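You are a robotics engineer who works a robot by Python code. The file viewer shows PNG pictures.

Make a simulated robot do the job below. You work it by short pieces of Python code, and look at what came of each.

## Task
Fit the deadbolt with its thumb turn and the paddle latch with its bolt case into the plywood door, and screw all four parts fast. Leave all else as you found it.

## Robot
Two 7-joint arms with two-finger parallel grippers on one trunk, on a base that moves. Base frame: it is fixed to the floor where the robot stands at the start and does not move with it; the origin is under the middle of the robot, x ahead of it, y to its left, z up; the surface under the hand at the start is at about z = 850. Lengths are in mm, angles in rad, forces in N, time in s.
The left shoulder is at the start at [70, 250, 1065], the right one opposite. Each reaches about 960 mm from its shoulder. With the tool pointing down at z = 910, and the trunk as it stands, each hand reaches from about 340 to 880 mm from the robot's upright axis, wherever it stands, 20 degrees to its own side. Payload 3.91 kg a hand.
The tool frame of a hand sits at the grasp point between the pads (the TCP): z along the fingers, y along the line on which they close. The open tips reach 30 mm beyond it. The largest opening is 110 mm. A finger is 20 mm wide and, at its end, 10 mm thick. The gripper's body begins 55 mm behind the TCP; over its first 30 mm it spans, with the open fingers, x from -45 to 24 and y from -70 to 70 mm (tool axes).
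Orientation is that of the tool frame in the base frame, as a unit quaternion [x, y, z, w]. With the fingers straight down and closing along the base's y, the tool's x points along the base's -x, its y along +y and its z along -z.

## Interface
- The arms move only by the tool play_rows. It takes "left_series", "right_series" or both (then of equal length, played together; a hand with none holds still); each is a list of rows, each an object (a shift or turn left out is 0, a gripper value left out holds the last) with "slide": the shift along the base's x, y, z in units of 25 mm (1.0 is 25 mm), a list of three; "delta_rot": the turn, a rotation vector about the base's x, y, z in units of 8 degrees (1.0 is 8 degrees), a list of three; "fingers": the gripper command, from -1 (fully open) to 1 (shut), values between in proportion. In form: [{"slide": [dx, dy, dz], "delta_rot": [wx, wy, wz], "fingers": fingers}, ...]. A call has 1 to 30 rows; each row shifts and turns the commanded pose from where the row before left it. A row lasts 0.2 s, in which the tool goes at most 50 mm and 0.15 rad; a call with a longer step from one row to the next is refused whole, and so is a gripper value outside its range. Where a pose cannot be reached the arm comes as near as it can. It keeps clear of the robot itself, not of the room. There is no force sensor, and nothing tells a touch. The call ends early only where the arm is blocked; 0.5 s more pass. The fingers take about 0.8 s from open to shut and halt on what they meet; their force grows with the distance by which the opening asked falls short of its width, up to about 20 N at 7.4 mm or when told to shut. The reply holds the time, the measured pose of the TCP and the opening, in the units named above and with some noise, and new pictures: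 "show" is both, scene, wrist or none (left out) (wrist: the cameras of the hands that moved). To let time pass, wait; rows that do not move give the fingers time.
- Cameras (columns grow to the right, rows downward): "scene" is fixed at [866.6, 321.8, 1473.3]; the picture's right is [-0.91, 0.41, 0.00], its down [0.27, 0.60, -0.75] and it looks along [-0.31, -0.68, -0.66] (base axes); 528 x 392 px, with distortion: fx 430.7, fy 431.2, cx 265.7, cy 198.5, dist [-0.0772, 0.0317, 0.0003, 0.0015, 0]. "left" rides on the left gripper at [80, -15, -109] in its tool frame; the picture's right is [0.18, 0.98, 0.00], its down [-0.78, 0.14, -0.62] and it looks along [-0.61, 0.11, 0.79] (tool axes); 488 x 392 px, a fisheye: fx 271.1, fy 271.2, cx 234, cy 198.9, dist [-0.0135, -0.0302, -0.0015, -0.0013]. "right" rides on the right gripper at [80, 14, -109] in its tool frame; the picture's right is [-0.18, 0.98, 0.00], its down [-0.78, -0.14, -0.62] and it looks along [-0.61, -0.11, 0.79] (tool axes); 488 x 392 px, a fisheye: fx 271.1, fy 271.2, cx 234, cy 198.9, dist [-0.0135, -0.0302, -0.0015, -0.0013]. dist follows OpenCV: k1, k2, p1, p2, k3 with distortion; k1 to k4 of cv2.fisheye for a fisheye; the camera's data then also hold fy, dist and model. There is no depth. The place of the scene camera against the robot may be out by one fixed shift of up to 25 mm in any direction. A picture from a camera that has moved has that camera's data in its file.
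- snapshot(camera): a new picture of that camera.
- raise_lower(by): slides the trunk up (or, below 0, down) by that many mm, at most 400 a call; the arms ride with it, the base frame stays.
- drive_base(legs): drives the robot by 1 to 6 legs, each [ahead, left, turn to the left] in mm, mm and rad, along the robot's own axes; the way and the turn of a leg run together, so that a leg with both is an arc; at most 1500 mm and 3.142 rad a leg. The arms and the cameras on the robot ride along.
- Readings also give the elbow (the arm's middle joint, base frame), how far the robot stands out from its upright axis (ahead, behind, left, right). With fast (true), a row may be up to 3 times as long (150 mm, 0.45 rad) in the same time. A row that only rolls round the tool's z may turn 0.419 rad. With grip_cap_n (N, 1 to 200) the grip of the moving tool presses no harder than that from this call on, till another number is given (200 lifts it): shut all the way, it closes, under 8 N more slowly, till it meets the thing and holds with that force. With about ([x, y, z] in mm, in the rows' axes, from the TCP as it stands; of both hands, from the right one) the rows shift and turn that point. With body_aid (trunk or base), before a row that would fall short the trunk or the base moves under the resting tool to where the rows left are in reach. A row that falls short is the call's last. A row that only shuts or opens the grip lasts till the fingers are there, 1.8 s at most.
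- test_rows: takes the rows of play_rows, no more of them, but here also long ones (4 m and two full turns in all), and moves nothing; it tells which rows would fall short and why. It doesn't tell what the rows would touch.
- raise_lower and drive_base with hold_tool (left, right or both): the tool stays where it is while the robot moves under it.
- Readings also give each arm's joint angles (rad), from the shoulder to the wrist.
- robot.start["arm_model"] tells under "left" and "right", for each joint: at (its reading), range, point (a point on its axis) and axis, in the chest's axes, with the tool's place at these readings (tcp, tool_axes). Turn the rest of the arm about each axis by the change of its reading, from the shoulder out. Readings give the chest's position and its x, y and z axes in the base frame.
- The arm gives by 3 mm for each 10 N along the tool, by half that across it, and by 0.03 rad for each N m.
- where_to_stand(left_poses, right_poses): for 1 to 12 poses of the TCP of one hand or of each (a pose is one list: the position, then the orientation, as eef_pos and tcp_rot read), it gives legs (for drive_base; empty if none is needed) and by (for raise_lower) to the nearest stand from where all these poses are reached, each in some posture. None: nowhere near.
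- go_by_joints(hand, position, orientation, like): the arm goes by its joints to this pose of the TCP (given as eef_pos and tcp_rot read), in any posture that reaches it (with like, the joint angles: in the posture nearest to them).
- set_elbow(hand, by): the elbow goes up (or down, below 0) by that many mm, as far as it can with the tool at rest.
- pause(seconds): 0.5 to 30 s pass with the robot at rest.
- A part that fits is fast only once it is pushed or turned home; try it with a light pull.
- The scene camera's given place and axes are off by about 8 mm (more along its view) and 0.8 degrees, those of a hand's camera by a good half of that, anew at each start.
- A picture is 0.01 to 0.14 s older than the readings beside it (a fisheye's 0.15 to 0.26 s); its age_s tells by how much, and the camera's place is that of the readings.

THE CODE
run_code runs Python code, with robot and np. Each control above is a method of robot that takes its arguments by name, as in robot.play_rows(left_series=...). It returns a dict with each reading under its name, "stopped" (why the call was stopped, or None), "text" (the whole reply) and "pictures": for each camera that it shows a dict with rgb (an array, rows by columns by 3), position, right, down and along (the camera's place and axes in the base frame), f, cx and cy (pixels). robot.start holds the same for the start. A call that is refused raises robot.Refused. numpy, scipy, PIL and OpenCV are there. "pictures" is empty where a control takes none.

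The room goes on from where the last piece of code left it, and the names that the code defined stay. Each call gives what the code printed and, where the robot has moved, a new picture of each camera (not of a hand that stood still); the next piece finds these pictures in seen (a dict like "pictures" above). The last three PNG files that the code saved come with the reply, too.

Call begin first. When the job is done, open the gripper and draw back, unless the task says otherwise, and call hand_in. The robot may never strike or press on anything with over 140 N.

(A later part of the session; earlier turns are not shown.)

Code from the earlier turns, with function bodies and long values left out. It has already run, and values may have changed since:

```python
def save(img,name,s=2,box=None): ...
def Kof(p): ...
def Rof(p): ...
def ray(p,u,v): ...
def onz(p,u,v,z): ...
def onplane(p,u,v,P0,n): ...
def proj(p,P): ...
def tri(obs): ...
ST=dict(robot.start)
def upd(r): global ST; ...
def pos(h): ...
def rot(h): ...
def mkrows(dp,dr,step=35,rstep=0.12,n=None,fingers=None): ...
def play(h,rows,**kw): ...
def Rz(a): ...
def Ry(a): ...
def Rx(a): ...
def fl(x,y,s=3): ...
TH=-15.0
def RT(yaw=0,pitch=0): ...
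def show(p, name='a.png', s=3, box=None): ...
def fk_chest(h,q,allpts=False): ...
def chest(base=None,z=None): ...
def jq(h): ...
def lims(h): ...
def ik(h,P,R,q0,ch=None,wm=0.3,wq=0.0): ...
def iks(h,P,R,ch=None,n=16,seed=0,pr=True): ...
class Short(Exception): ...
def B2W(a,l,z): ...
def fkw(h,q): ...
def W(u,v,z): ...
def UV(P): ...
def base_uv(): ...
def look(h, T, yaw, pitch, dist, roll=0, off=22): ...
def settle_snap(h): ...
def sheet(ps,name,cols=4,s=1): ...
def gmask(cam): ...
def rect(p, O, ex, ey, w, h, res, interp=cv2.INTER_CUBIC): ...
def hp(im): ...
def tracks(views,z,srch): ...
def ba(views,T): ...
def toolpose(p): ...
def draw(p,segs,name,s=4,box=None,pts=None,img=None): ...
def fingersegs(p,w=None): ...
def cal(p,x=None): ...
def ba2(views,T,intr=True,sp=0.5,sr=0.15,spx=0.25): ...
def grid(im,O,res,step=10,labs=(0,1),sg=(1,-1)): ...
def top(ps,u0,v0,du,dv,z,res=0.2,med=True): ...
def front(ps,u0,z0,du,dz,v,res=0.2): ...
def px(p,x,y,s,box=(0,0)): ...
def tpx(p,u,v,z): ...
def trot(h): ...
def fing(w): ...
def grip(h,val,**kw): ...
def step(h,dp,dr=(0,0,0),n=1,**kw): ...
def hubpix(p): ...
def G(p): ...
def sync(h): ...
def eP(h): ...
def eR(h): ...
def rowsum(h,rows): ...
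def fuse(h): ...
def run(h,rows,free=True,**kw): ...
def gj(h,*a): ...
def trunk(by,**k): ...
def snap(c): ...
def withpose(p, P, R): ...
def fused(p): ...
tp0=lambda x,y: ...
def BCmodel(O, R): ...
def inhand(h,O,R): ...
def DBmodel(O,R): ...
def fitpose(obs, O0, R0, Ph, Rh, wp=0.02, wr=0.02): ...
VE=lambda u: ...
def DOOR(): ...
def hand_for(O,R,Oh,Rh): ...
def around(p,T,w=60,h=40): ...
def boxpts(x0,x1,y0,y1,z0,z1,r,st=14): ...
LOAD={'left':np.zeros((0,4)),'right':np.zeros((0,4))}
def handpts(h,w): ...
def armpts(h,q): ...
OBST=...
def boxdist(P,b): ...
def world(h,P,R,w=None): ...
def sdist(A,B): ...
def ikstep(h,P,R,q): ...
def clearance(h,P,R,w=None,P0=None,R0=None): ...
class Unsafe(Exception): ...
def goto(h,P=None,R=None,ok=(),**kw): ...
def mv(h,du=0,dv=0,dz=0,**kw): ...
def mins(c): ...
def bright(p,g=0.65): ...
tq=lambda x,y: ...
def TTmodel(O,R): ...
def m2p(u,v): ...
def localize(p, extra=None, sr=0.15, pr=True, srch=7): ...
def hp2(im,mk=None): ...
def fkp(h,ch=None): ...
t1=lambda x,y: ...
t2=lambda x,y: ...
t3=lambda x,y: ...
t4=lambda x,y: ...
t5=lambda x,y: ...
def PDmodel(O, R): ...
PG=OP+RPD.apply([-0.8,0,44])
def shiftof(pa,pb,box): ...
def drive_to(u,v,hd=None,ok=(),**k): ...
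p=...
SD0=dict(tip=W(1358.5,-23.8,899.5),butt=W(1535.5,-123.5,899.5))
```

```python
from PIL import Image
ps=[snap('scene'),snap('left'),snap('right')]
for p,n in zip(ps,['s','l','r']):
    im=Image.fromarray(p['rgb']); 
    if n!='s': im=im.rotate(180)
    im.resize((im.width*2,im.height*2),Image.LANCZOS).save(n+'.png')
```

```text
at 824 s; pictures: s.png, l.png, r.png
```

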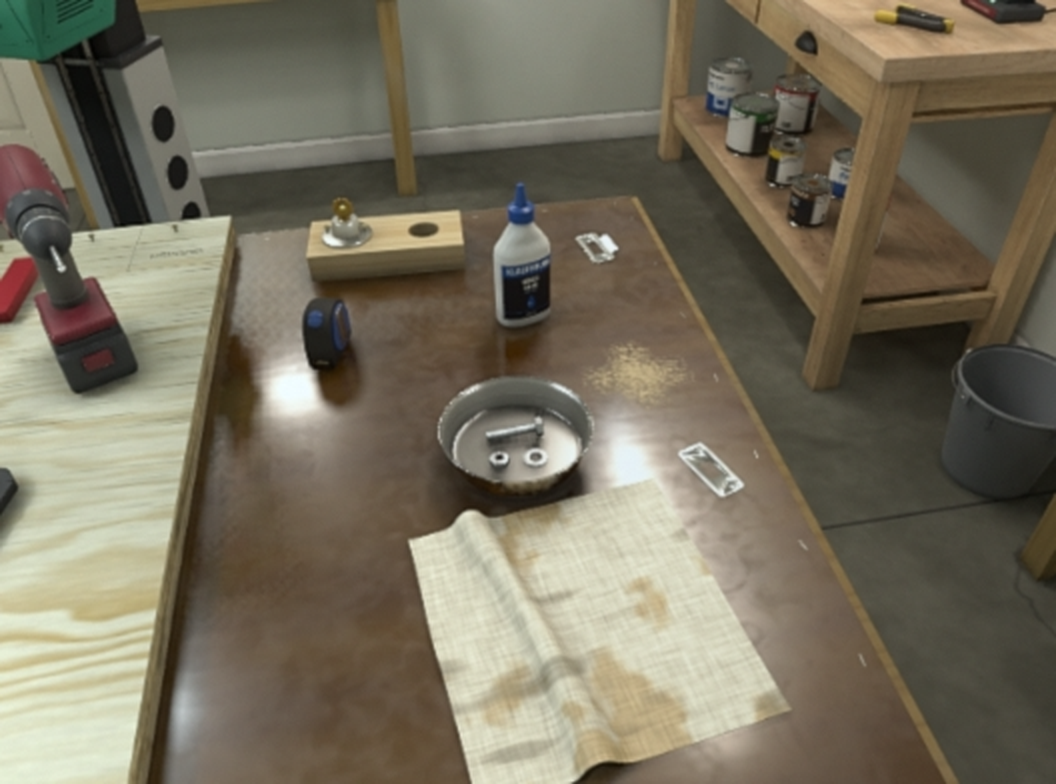

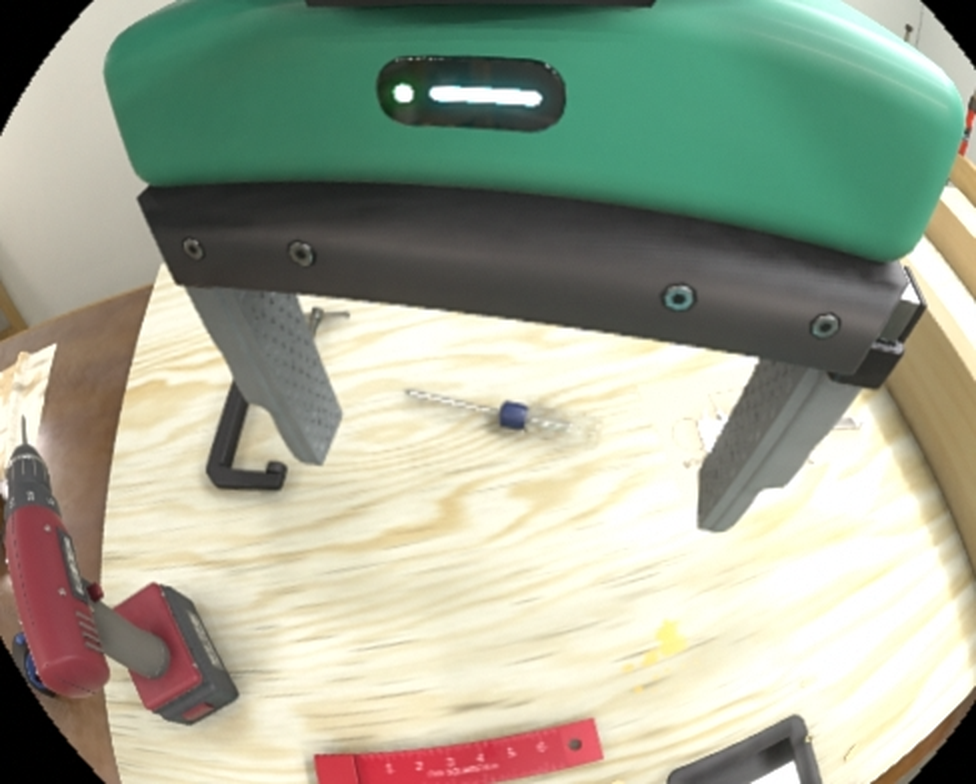

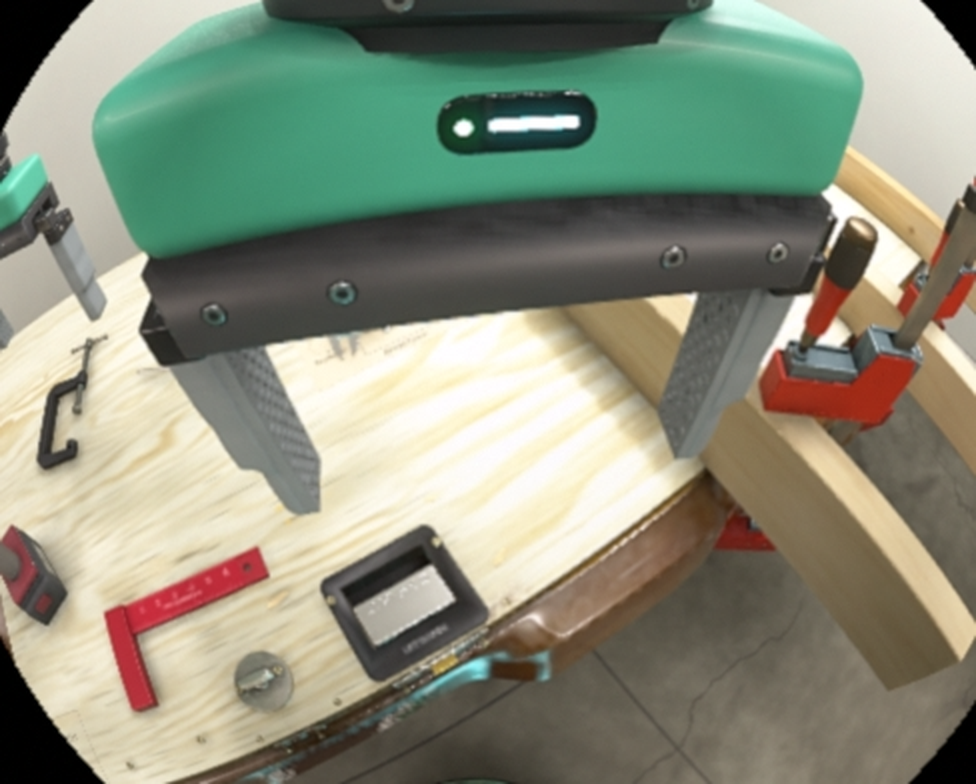

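```python
yawS=-29.4; dS=W(np.cos(np.radians(yawS)),np.sin(np.radians(yawS)),0)
tipS=W(1358.5,-23.8,899.5)
PG=tipS+115.5*dS; PG[2]=918.5
def SDmodel(T,d):
    d=np.array(d)/np.linalg.norm(d); a=np.cross(d,[0,0,1.]) if abs(d[2])<0.9 else np.cross(d,[1.,0,0]); a/=np.linalg.norm(a); b=np.cross(d,a)
    th=np.linspace(0,2*np.pi,17); circ=lambda s,r: T+d*s+r*(np.outer(np.cos(th),a)+np.outer(np.sin(th),b))
    return [np.array([T,T+203*d]),circ(104,13),circ(128,13),circ(203,14)]
bu,bv,bh=base_uv()
r=drive_to(bu,bv,42)
print(base_uv(),r['stopped'] if isinstance(r,dict) else r)
r=drive_to(1325,-932)
print(base_uv(),ST['stopped'])
print(UV(pos('left')),UV(pos('right')),UV(ST['left_elbow']),UV(ST['right_elbow']))
iks('left',PG,RT(yawS,0),n=4)
```

```text
base [1297.8 -959.8   42.3] stopped None []
(np.float64(1297.8370945502552), np.float64(-959.7994144660395), np.float64(42.272791048227184)) None
base [1322.8 -931.9   42.2] stopped None []
(np.float64(1322.7647824885014), np.float64(-931.8968989154046), np.float64(42.158199489201024)) None
[1674.5 -363.1 1229.7] [1749.7 -728.5 1290.7] [1317.  -321.1 1326.7] [ 1905.7 -1055.7  1417.8]
[1.49, 0.96, -1.83, 1.1, -1.47, 1.26, 2.02] margin 0.74 elbow [1062.5 -592.8 1218.1]
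[1.26, 0.97, -1.4, 1.1, 1.45, -1.41, -1.12] margin 0.60 elbow [1051.7 -597.1 1169.9]
[1.6, -0.03, 2.02, 1.1, -1.81, -1.18, -2.27] margin 0.37 elbow [1343.5 -797.2 1244.1]
at 827 s; pictures: scene, right, left
```

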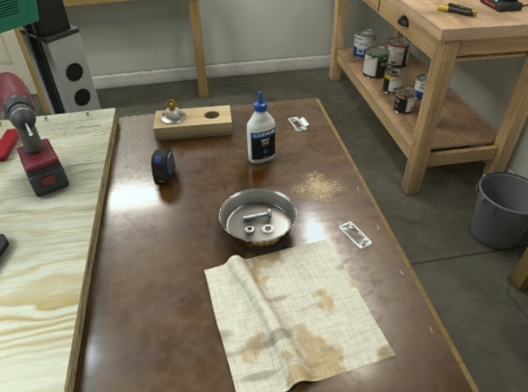

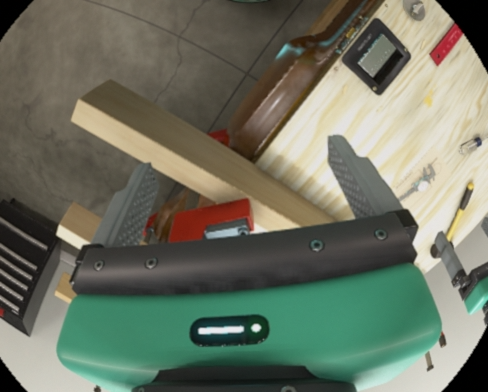

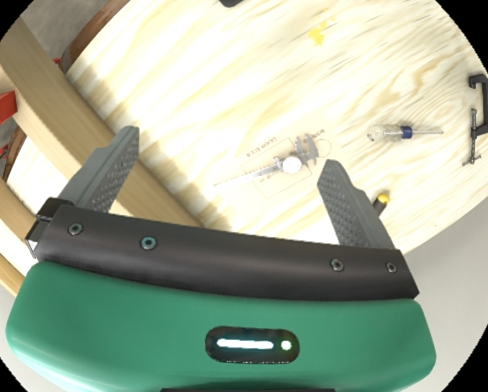

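```python
OBST['caliper']=(1590,1800,-260,-110,885,905)
R0=RT(yawS,0)
Ph=PG+[0,0,200]
print(mins(clearance('left',Ph,R0)))
goto('left',Ph,R0)
print(jq('left').round(2),UV(ST['left_elbow']),ST['chest position'])
print(mins(clearance('left',PG,R0)))
pl=settle_snap('left')
q,sh=localize(pl)
draw(cal(pl),SDmodel(tipS,dS)+fingersegs(pl),'a.png',2)
```

```text
{'arm-drill': 66}
left est [1459.5  -81.2 1118.1] read-est [ 0.  -0.1 -0. ] rot 0.01 w 110.1
[ 1.6  1.  -1.5  1.2  1.6 -1.7 -1.1] [1162.7 -302.7 1259.9] [1042.9, -1241.4, 1241.3]
{'table': 38, 'door': 2, 'arm-drill': -7, 'mallet': 35}
loc left n 63 shift [-0.24, -0.32, -0.58] rot [0.03, 0.02, 0.04] sd [0.89, 0.47, 1.24] rms 0.27
at 831 s; pictures: scene, left, a.png
```

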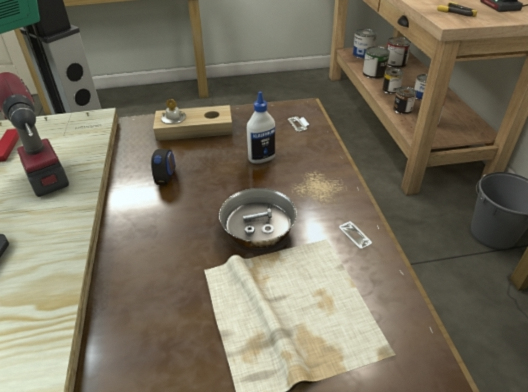

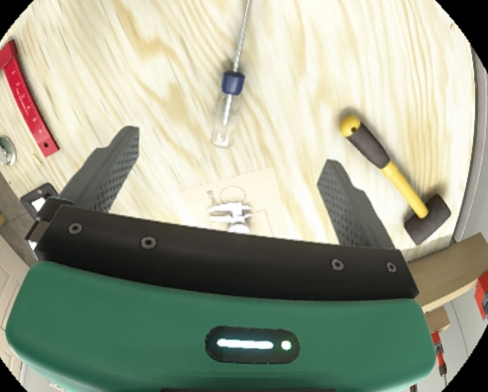

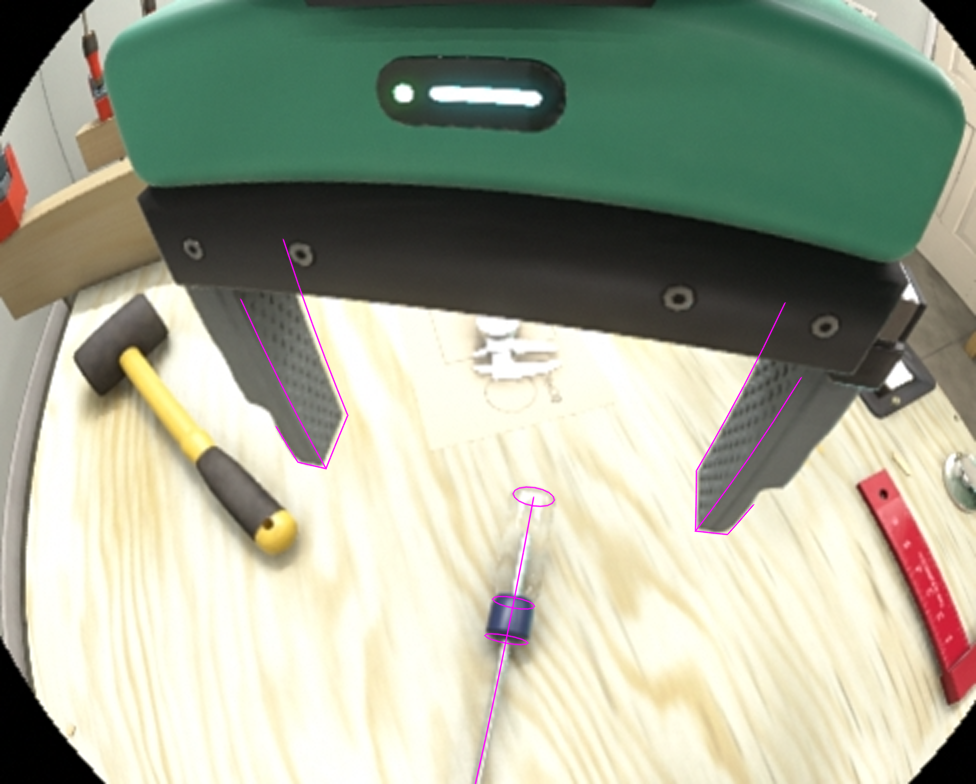

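```python
r=trunk(70)
print(jq('left').round(2),UV(ST['left_elbow']),ST['chest position'])
r=upd(robot.set_elbow(hand='left',by=50)); sync('left')
print(jq('left').round(2),UV(ST['left_elbow']),ST['chest position'])
print(mins(clearance('left',PG,R0)))
q=jq('left')
for s in np.linspace(0,1,10)[1:]:
    q=ikstep('left',eP('left')+(PG-eP('left'))*s,R0,q)
print(q.round(2),UV(fkw('left',q)[2]))
```

```text
[ 1.6  1.  -1.5  1.2  1.6 -1.7 -1.1] [1162.6 -302.5 1331.5] [1045.9, -1240.9, 1313.5]
[ 1.9  1.  -1.9  1.2  1.8 -1.6 -1.1] [1160.6 -309.7 1380.6] [1044.3, -1242.0, 1312.0]
{'table': 38, 'door': 2, 'mallet': 35}
[ 1.4  0.9 -2.   1.   1.8 -1.1 -1.2] [[1261.3 -753.8 1311.8]
 [1210.5 -697.8 1311.6]
 [1204.3 -578.4 1301.9]
 [1207.4 -299.5 1269.7]
 [1280.9 -218.1 1220.8]
 [1459.1  -80.4 1108.6]
 [1459.1  -80.4 1053.6]]
at 834 s; pictures: scene, right, left
```

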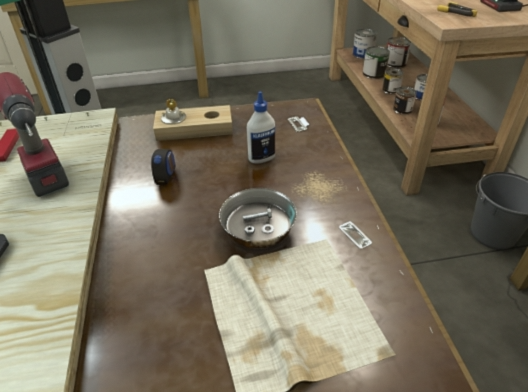

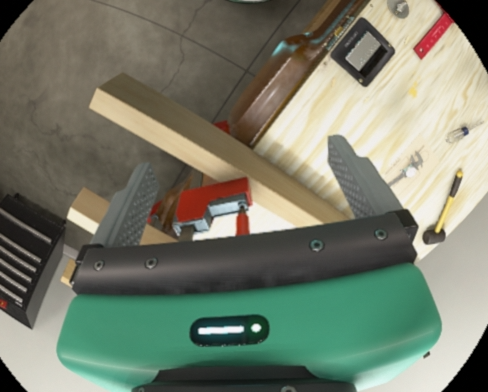

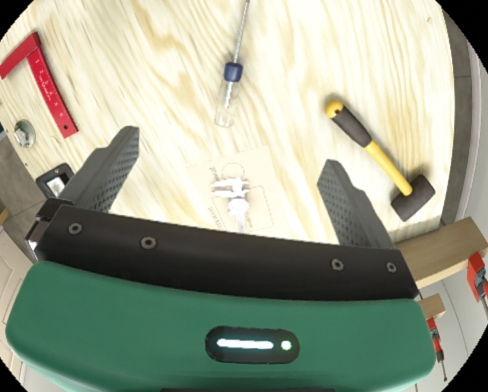

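```python
grip('left',fing(55))
goto('left',PG+[0,0,130],R0)
print(jq('left').round(2),UV(ST['left_elbow']))
goto('left',PG+[0,0,55],R0)
print(jq('left').round(2),UV(ST['left_elbow']), mins(clearance('left',PG,R0)))
pl=settle_snap('left'); SDpics=[pl]
q,sh=localize(pl)
draw(cal(pl),SDmodel(tipS,dS)+fingersegs(pl),'a.png',4,box=(140,150,380,392))
draw(cal(pl),[],'b.png',4,box=(140,150,380,392))
```

```text
left width 55.2
left est [1458.7  -81.2 1049.1] read-est [-0.2 -0.3  0.3] rot 0.08 w 55.2
[ 1.7  1.  -2.   1.2  1.8 -1.3 -1.1] [1166.7 -302.6 1332.2]
left est [1459.8  -80.3  972.4] read-est [ 0.8  0.2 -1.1] rot 0.16 w 55.2
[ 1.6  0.9 -2.   1.1  1.8 -1.2 -1.1] [1188.1 -300.7 1293.7] {'table': 38, 'door': 2, 'mallet': 43}
loc left n 9 shift [-1.79, -1.86, 0.09] rot [0.01, 0.02, -0.04] sd [0.94, 1.25, 1.27] rms 0.35
at 839 s; pictures: scene, left, a.png, b.png
```

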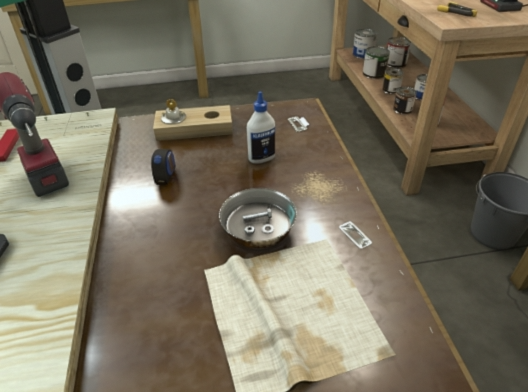

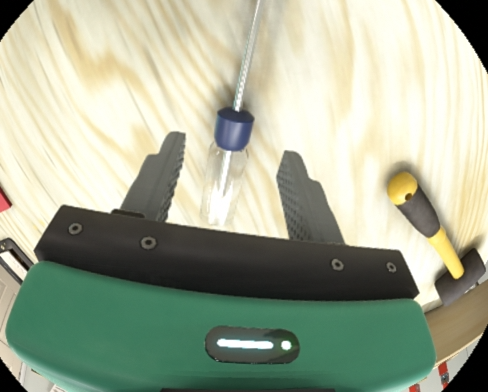

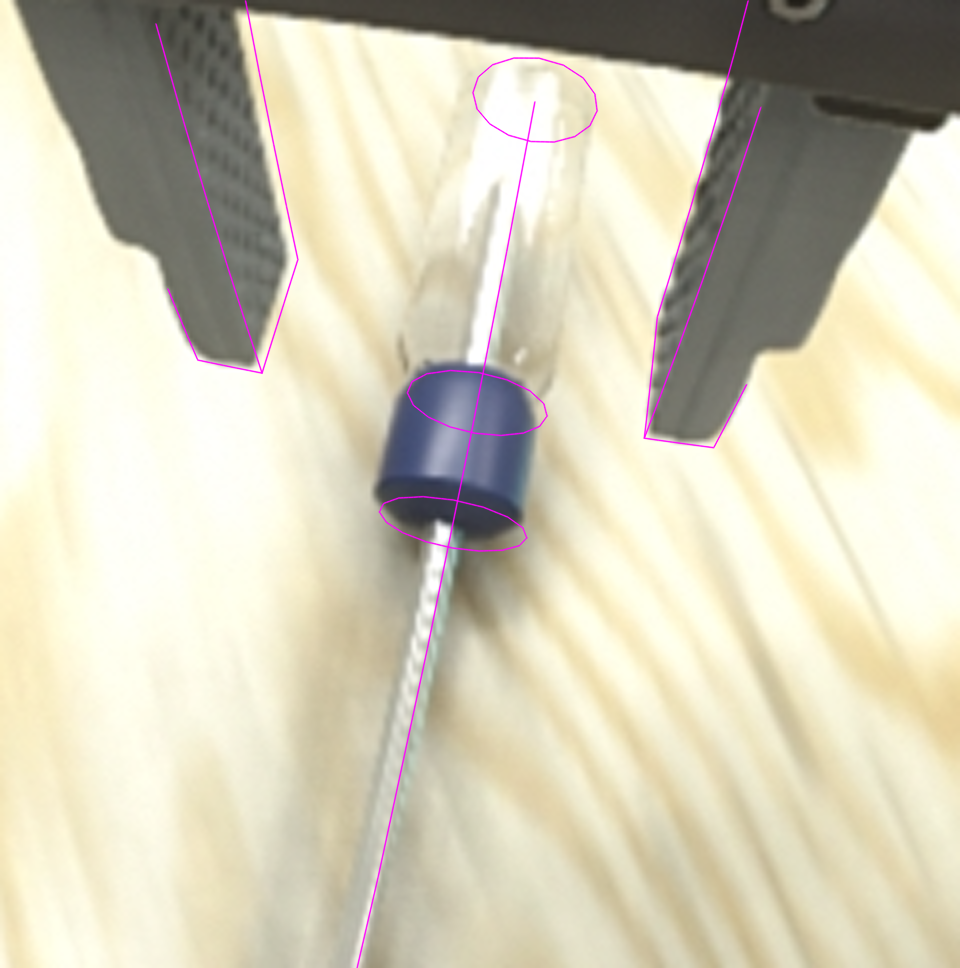

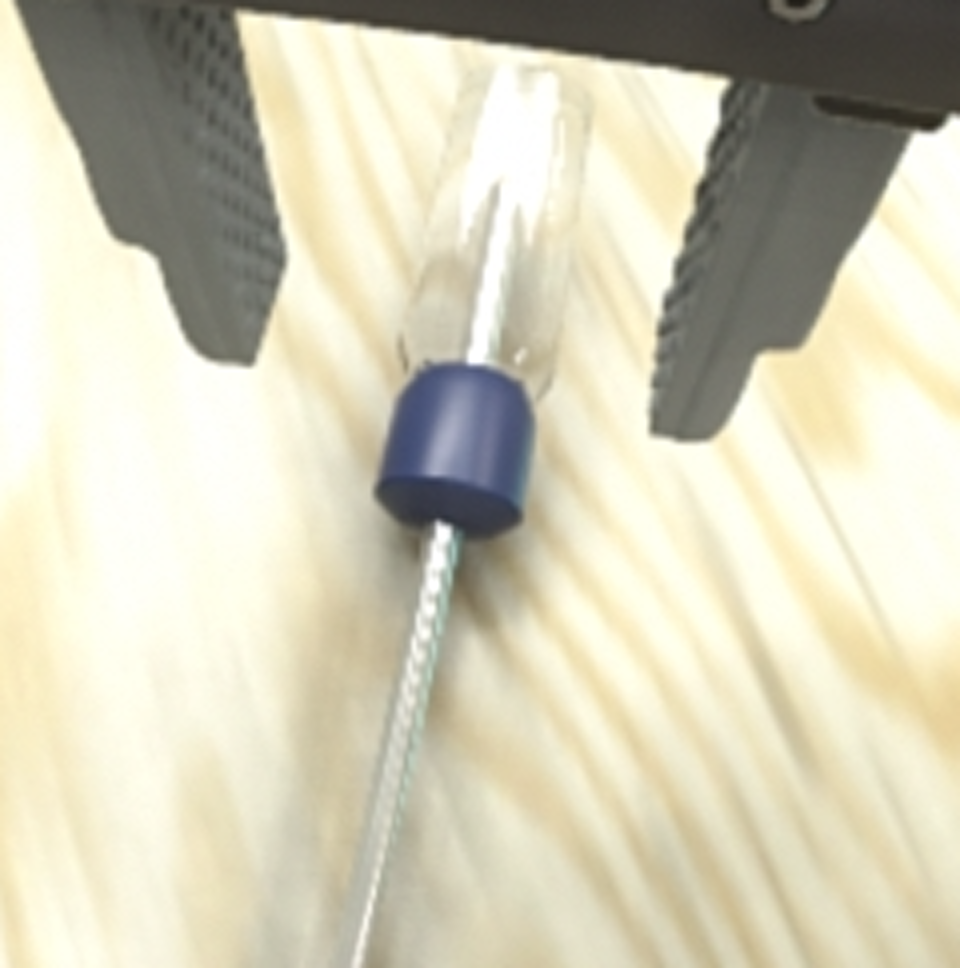

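```python
nS=np.cross([0,0,1.],dS)
PG2=PG+nS*0.8+dS*0.8+[0,0,1.0]
goto('left',PG2+[0,0,12],R0,ok=('door',),step=15)
goto('left',PG2,R0,ok=('door',),step=4)
print(UV(ST['left_elbow']))
pl=settle_snap('left'); SDpics.append(pl)
a=draw(cal(pl),[],None,3,box=(140,130,380,392))
grip('left',1,grip_cap_n=200)
pl=settle_snap('left'); SDpics.append(pl)
b=draw(cal(pl),[],None,3,box=(140,130,380,392))
Image.fromarray(np.hstack([a,b])).save('a.png')
PICK=(eP('left'),eR('left'),base_uv(),ST['chest position'],jq('left'))
```

```text
left est [1460.7  -80.5  931.9] read-est [ 0.9 -0.5  0.8] rot 0.14 w 55.2
left est [1460.2  -80.1  919.2] read-est [ 0.1  0.3 -0.7] rot 0.12 w 55.2
[1204.6 -303.2 1273.1]
left width 26.3
at 843 s; pictures: scene, left, a.png
```

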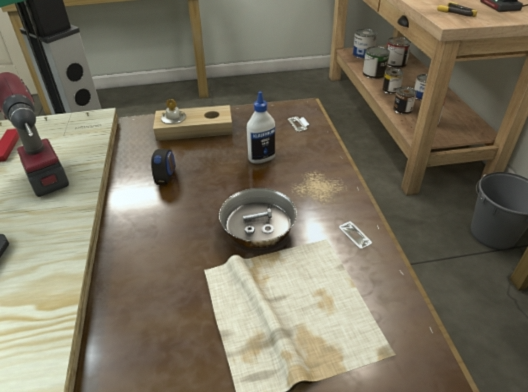

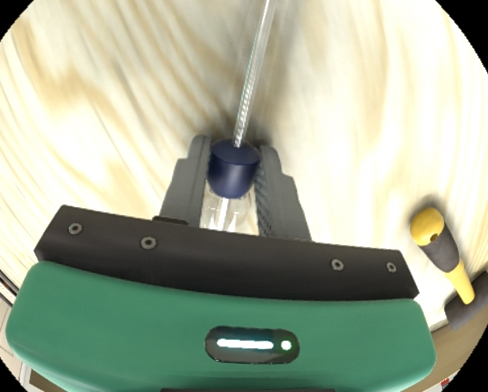

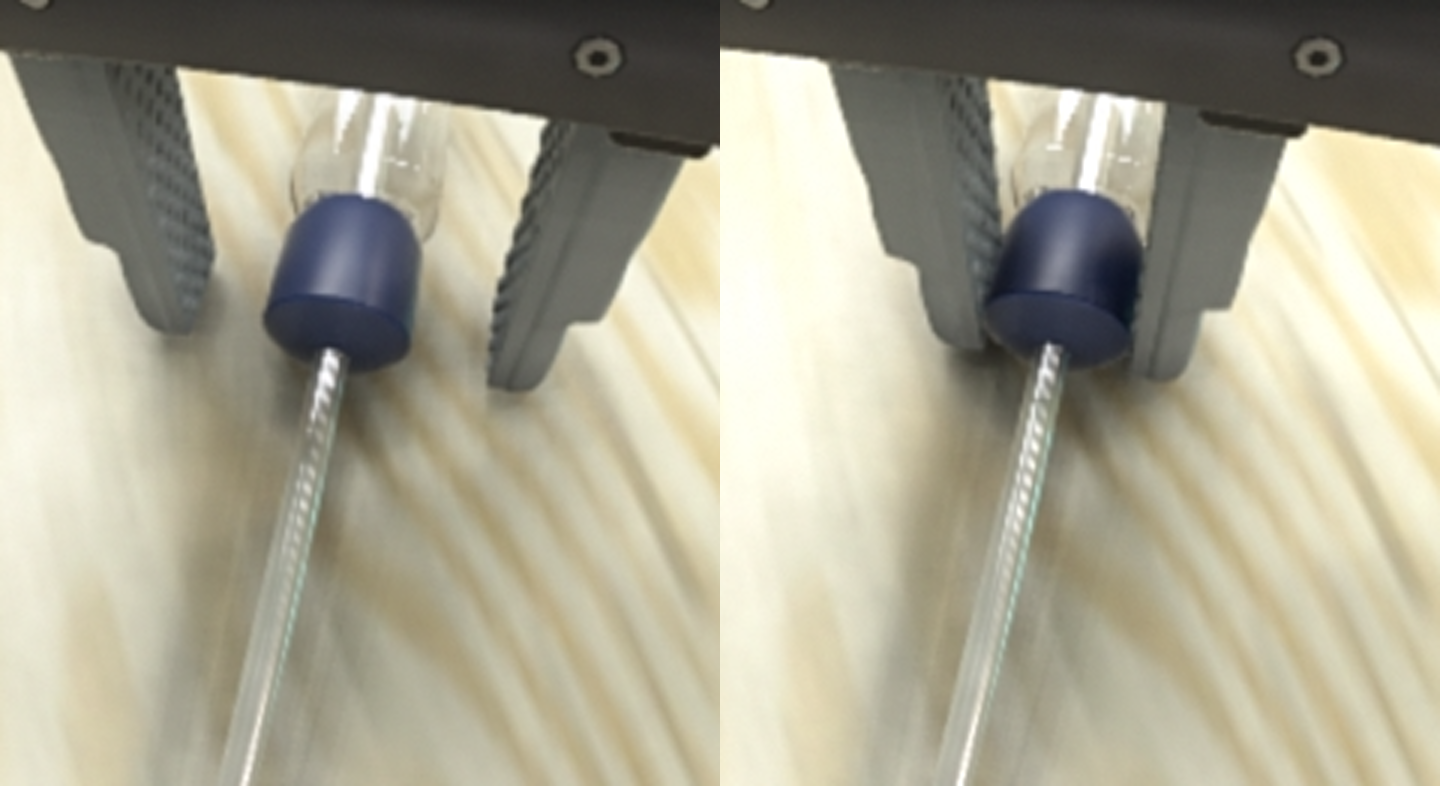

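```python
goto('left',PG2+[0,0,30],R0,ok=('door',),step=5)
pl=settle_snap('left'); SDpics.append(pl)
c=draw(cal(pl),[],None,3,box=(140,130,380,392))
Image.fromarray(np.hstack([b,c])).save('a.png')
print(ST['left_width'])
```

```text
left est [1459.8  -80.2  949.3] read-est [-1.1  0.1 -0.5] rot 0.13 w 26.3
26.3
at 846 s; pictures: scene, left, a.png
```

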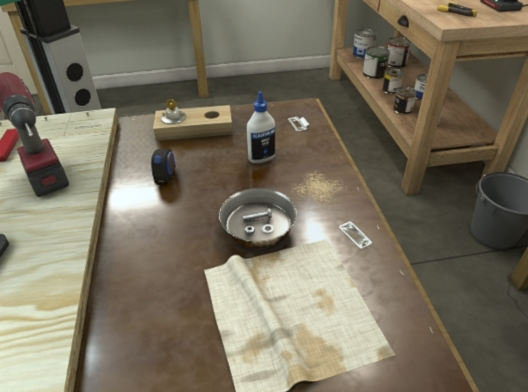

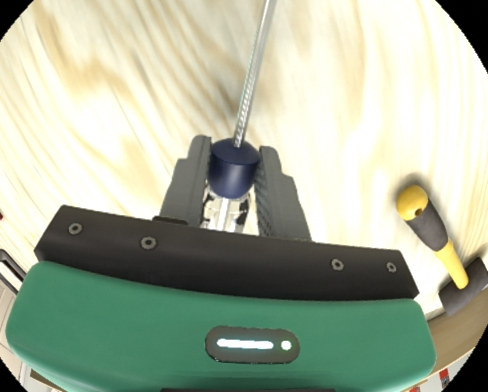

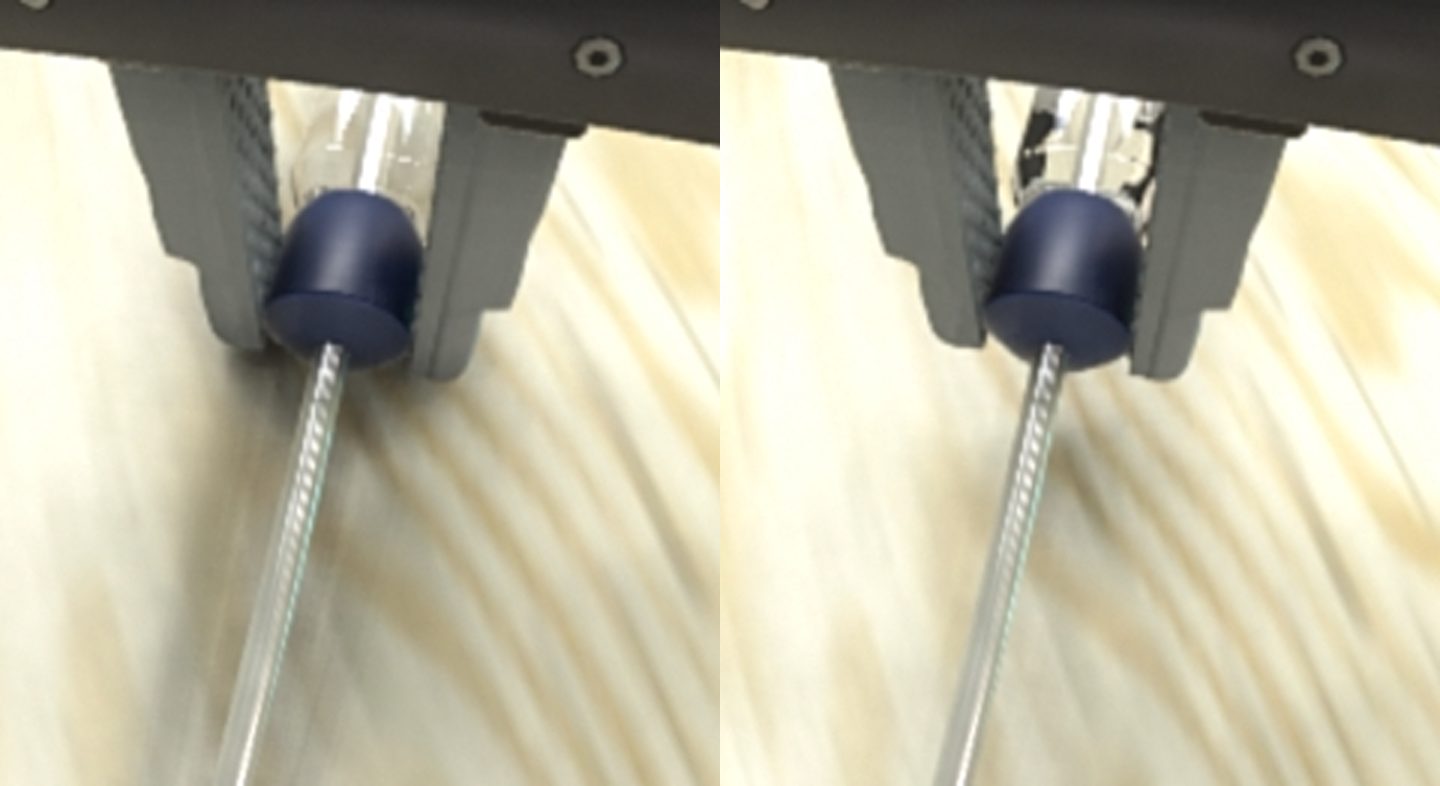

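```python
LOAD['left']=np.array([[x,0,20,5] for x in(30,50,70,90,105,118)]+[[x,0,20,16] for x in(-20,-40,-60,-75)])
goto('left',PG2+[0,0,260],R0,step=20)
goto('left',W(1500,-330,1200),R0,step=25)
print(jq('left').round(2),UV(ST['left_elbow']),ST['chest position'])
def chestUV(u,v,hd,z):
    p=W(u,v,0); return chest((p[0],p[1],np.radians(hd+TH)),z)
ch=chestUV(1270,-1050,90,1310)
for yaw in(-10,-30):
    d=W(np.cos(np.radians(yaw)),np.sin(np.radians(yaw)),0)
    PL=W(1300,-480,1130); print('yaw',yaw)
    q,e,er,m=ik('left',PL,RT(yaw,0),jq('left'),ch); print('L',q.round(2),e,m,UV(ch[1]@fk_chest('left',q,True)[2][3]+ch[0]))
    PR=PL+[0,0,-20]+d*45
    for roll in (0,90,180,-90):
        RR=RT(yaw+180,90)*Rz(roll)
        q,e,er,m=ik('right',PR,RR,jq('right'),ch); print('R',roll,q.round(2),round(e,1),round(m,2),UV(ch[1]@fk_chest('right',q,True)[2][3]+ch[0]),'cam dir',UV(RR.apply([1,0,0])))
```

```text
left est [1459.1  -80.4 1178.5] read-est [-0.5 -0.1 -0.4] rot 0.04 w 26.3
left est [1499.6 -330.  1201.2] read-est [-0.1 -0.   0.4] rot 0.03 w 26.3
[ 2.   1.1 -1.9  1.9  1.8 -1.6 -0.4] [1127.7 -318.6 1391.9] [1043.0, -1242.2, 1312.9]
yaw -10
L [ 1.8  0.2 -1.8  1.6  1.8 -1.4 -0.4] 0.0002791926529882658 0.5973861550852622 [ 951.7 -593.6 1375.8]
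R 0 [ 1.   0.9 -1.3  1.8 -0.2  0.5  1.3] 0.0 0.69 [1813.2 -755.6 1164. ] cam dir [ 0. -0. -1.]
R 90 [ 0.5  0.7 -0.7  1.8  2.1 -0.7  0.4] 0.0 0.69 [1750.9 -809.8 1034.9] cam dir [-0.2 -1.  -0. ]
R 180 [ 0.6  0.7 -0.7  1.8  2.2 -0.7  1.9] 0.0 0.65 [1764.2 -803.  1051.3] cam dir [-0. -0.  1.]
R -90 [ 1.   0.9 -1.3  1.8 -0.2  0.5 -0.3] 0.0 0.69 [1813.2 -755.5 1164.1] cam dir [ 0.2  1.  -0. ]
yaw -30
L [ 1.8  0.2 -1.8  1.6  1.8 -1.4 -0.8] 0.0002825688899450323 0.597346592508033 [ 951.7 -593.6 1375.8]
R 0 [ 0.7  0.9 -1.1  2.   0.5 -0.   0.5] 0.0 0.46 [1816.  -796.6 1118.9] cam dir [ 0. -0. -1.]
R 90 [ 0.8  0.9 -1.2  2.   1.7  0.   0.9] 0.0 0.46 [1819.3 -790.5 1130.4] cam dir [-0.5 -0.9 -0. ]
R 180 [ 0.8  0.9 -1.2  2.   2.   0.   2.1] 0.0 0.46 [1817.  -794.9 1122.1] cam dir [-0. -0.  1.]
R -90 [ 0.7  0.9 -1.1  2.  -0.3 -0.  -0.3] 0.0 0.46 [1816.3 -796.  1119.9] cam dir [ 0.5  0.9 -0. ]
at 851 s; pictures: scene, left
```

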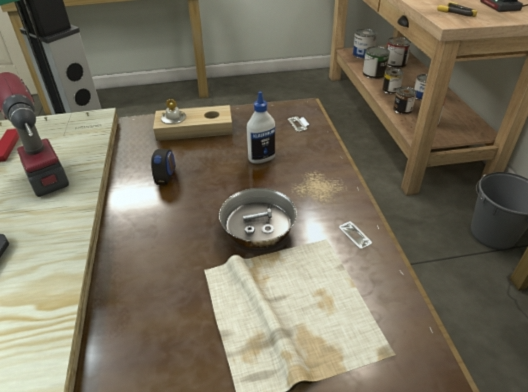

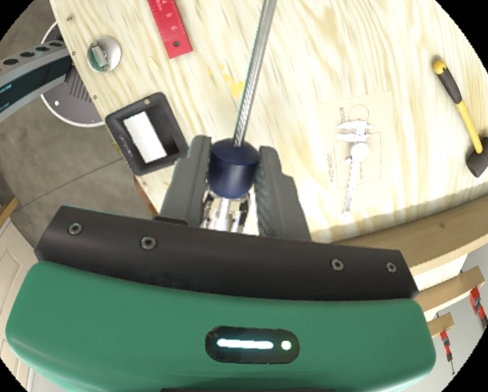

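```python
ch=chestUV(1250,-1050,90,1310)
for yaw,pp in((0,30),(0,45),(-15,30),(-15,45)):
    RL=RT(yaw,pp); PL=W(1290,-480,1120); print('yaw',yaw,pp)
    q,e,er,m=ik('left',PL,RL,jq('left'),ch); print('L',q.round(2),round(e,1),round(m,2),UV(ch[1]@fk_chest('left',q,True)[2][3]+ch[0]))
    PR=PL+RL.apply([-45,0,20])
    for roll in (90,-90):
        RR=RT(yaw+180,90-pp)*Rz(roll)
        q0=jq('right').copy(); q0[6]=0
        q,e,er,m=ik('right',PR,RR,q0,ch); print('R',roll,q.round(2),round(e,1),round(m,2),UV(ch[1]@fk_chest('right',q,True)[2][3]+ch[0]),'cam dir',UV(RR.apply([1,0,0])))
```

```text
yaw 0 30
L [ 1.2  0.4 -1.2  1.7  1.5 -1.3 -0.3] 0.0 0.66 [ 865.7 -623.5 1193.4]
R 90 [ 1.1  0.8 -1.2  1.8  2.  -0.9  0.7] 0.0 0.72 [1779.1 -725.6 1187.7] cam dir [-0. -1. -0.]
R -90 [ 0.9  0.7 -0.8  1.8  1.8 -1.1 -2.4] 0.0 0.6 [1751.  -737.4 1120.9] cam dir [ 0.  1. -0.]
yaw 0 45
L [ 1.1  0.5 -1.1  1.7  1.5 -1.1 -0.5] 0.0 0.78 [ 839.5 -648.  1158.6]
R 90 [ 1.1  0.8 -1.1  1.8  1.8 -1.1  0.9] 0.0 0.7 [1758.1 -700.8 1196.5] cam dir [-0. -1. -0.]
R -90 [ 1.1  0.7 -1.1  1.8  1.8 -1.2 -2.2] 0.0 0.7 [1755.6 -701.6 1188.9] cam dir [ 0.  1. -0.]
yaw -15 30
L [ 1.3  0.4 -1.2  1.6  1.6 -1.4 -0.7] 0.0 0.61 [ 875.7 -617.7 1200.8]
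R 90 [ 1.   0.9 -1.1  2.   1.7 -0.7  1.1] 0.0 0.53 [1793.6 -751.1 1172.1] cam dir [-0.3 -1.  -0. ]
R -90 [ 1.1  0.9 -1.3  2.   1.7 -0.6 -2.1] 0.0 0.53 [1802.1 -744.2 1206.3] cam dir [ 0.3  1.  -0. ]
yaw -15 45
L [ 1.1  0.4 -1.1  1.6  1.7 -1.3 -0.8] 0.0 0.74 [ 857.  -638.  1163.7]
R 90 [ 1.3  0.8 -1.3  2.   1.6 -0.9  1.3] 0.0 0.54 [1782.9 -711.9 1235. ] cam dir [-0.3 -1.  -0. ]
R -90 [ 1.1  0.8 -1.1  2.   1.5 -1.1 -1.8] 0.0 0.54 [1769.5 -717.3 1183.8] cam dir [ 0.3  1.  -0. ]
at 851 s; pictures: none, as the robot has not moved
```

```python
drive_to(1250,-1055,90)
print(base_uv())
RL=RT(0,40); PL=W(1290,-480,1130)
print(mins(clearance('left',PL+[0,0,80],RT(0,0))), UV(pos('left')),UV(pos('right')))
```

```text
base [ 1254.7 -1052.6    90.1] stopped None []
(np.float64(1254.6930628036112), np.float64(-1052.629003092967), np.float64(90.05747116213784))
{'hands': 26, 'arm-other': 34} [ 926.3 -517.6 1203.1] [1388.  -604.3 1359.8]
at 854 s; pictures: scene, right, left
```

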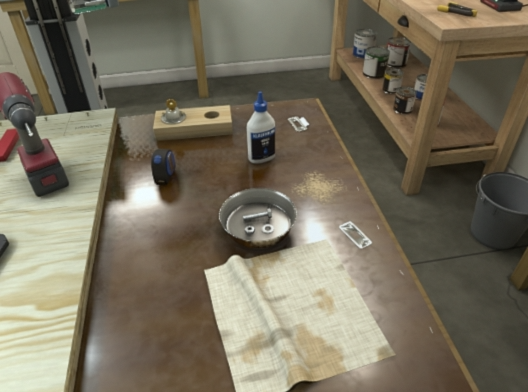

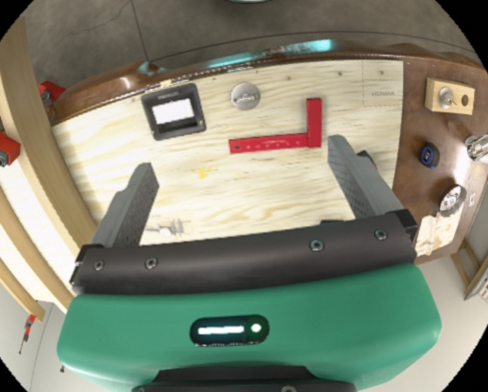

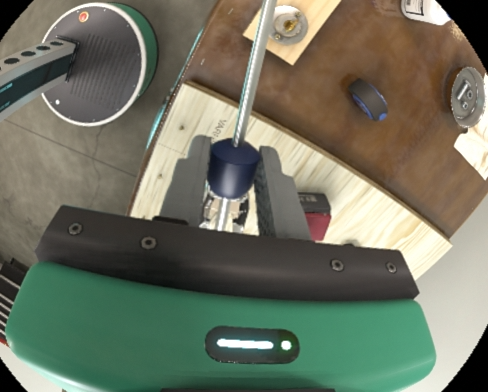

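```python
RL=RT(0,40); PL=W(1260,-490,1130)
RR=RT(180,50)*Rz(90)
PRpre=PL+RL.apply([-45-170,0,20])
print(UV(PRpre),mins(clearance('right',PRpre,RR)))
goto('right',PRpre,RR)
print(jq('right').round(2),UV(ST['right_elbow']))
print(mins(clearance('left',W(1150,-490,1220),RT(0,20))))
goto('left',W(1150,-490,1220),RT(0,20),step=25,rstep=0.08)
print(mins(clearance('left',PL,RL)))
goto('left',PL,RL,step=20,rstep=0.08)
print(jq('left').round(2),UV(ST['left_elbow']))
pl=settle_snap('left'); pr=snap('right')
sheet([pl,pr],'a.png',2,2)
```

```text
[1437.6 -490.  1252.9] {'arm-clamp': 31}
right est [1439.3 -490.2 1251.2] read-est [ 0.5 -0.1 -0.5] rot 0.02 w 109.9
[ 1.6  1.  -1.4  1.8  2.2 -1.1  0.7] [1837.2 -761.2 1319.8]
{}
left est [1148.9 -489.9 1217.3] read-est [-0.3  0.  -0.7] rot 0.03 w 26.3
{}
left est [1259.9 -489.5 1130.1] read-est [-0.   0.3  0. ] rot 0.06 w 26.3
[ 1.6  0.6 -1.7  1.8  1.9 -0.8 -0.5] [ 797.4 -634.8 1315.3]
at 862 s; pictures: scene, right, left, a.png
```

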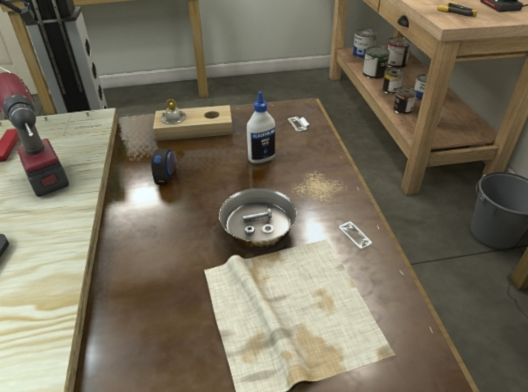

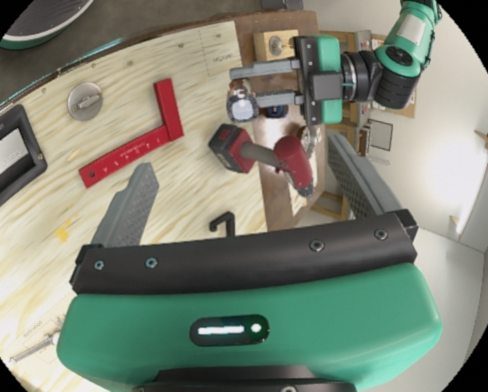

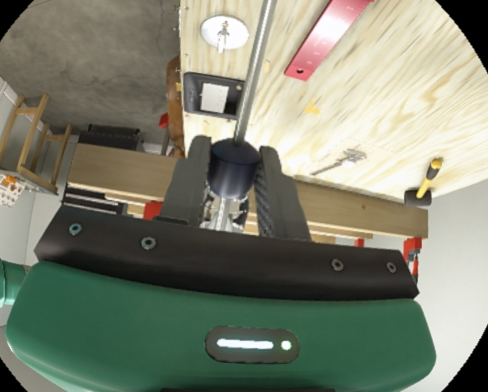

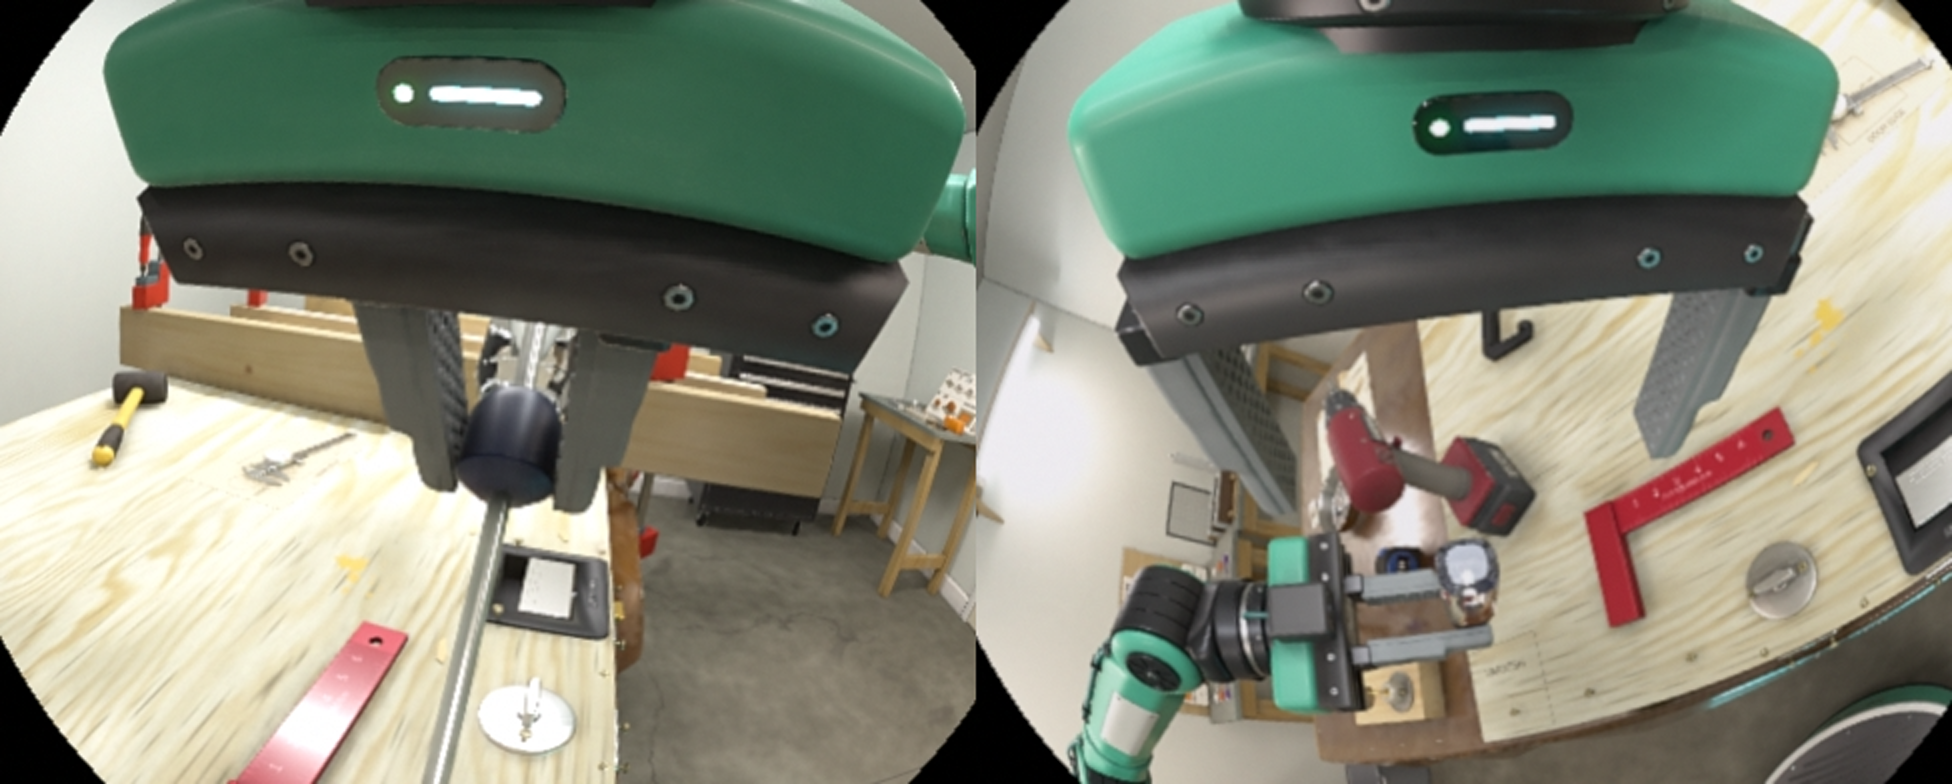

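```python
def SDm(T,d):
    d=np.array(d)/np.linalg.norm(d); a=np.cross(d,[0,0,1.]) if abs(d[2])<0.9 else np.cross(d,[1.,0,0]); a/=np.linalg.norm(a); b=np.cross(d,a)
    th=np.linspace(0,2*np.pi,25); circ=lambda s,r: T+d*s+r*(np.outer(np.cos(th),a)+np.outer(np.sin(th),b))
    return [np.array([T,T+205*d]),circ(107,13),circ(130,13),circ(203,13)]
grip('right',fing(60))
goto('right',eP('left')+eR('left').apply([-47-90,0,20]),RR)
pl=settle_snap('left'); pr=snap('right')
T=eP('left')+eR('left').apply([116.3,0,20]); d=eR('left').apply([-1,0,0])
Pl,Rl=eP('left'),eR('left'); w=ST['left_width']
fl=[(Pl+Rl.apply([[10,s*w/2,-40],[10,s*w/2,30],[-10,s*w/2,30],[-10,s*w/2,-40]]),(0,255,255)) for s in(1,-1)]+[(Pl+Rl.apply([[-10,s*w/2,30],[-10,s*(w/2+10),30],[-10,s*(w/2+10),10]]),(0,255,255)) for s in (1,-1)]
a=draw(cal(fused(pr)),SDm(T,d)+fl,None,4,box=(150,170,350,392),img=bright(pr)); b=draw(cal(pr),[],None,4,box=(150,170,350,392),img=bright(pr))
Image.fromarray(np.hstack([a,b])).save('a.png')
draw(cal(fused(pl)),SDm(T,d),'b.png',4,box=(150,150,350,392),img=bright(pl));
```

```text
right width 60.4
right est [1377.5 -489.  1203.4] read-est [-0.3  0.2  0.7] rot 0.04 w 60.4
at 866 s; pictures: scene, right, a.png, b.png
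```

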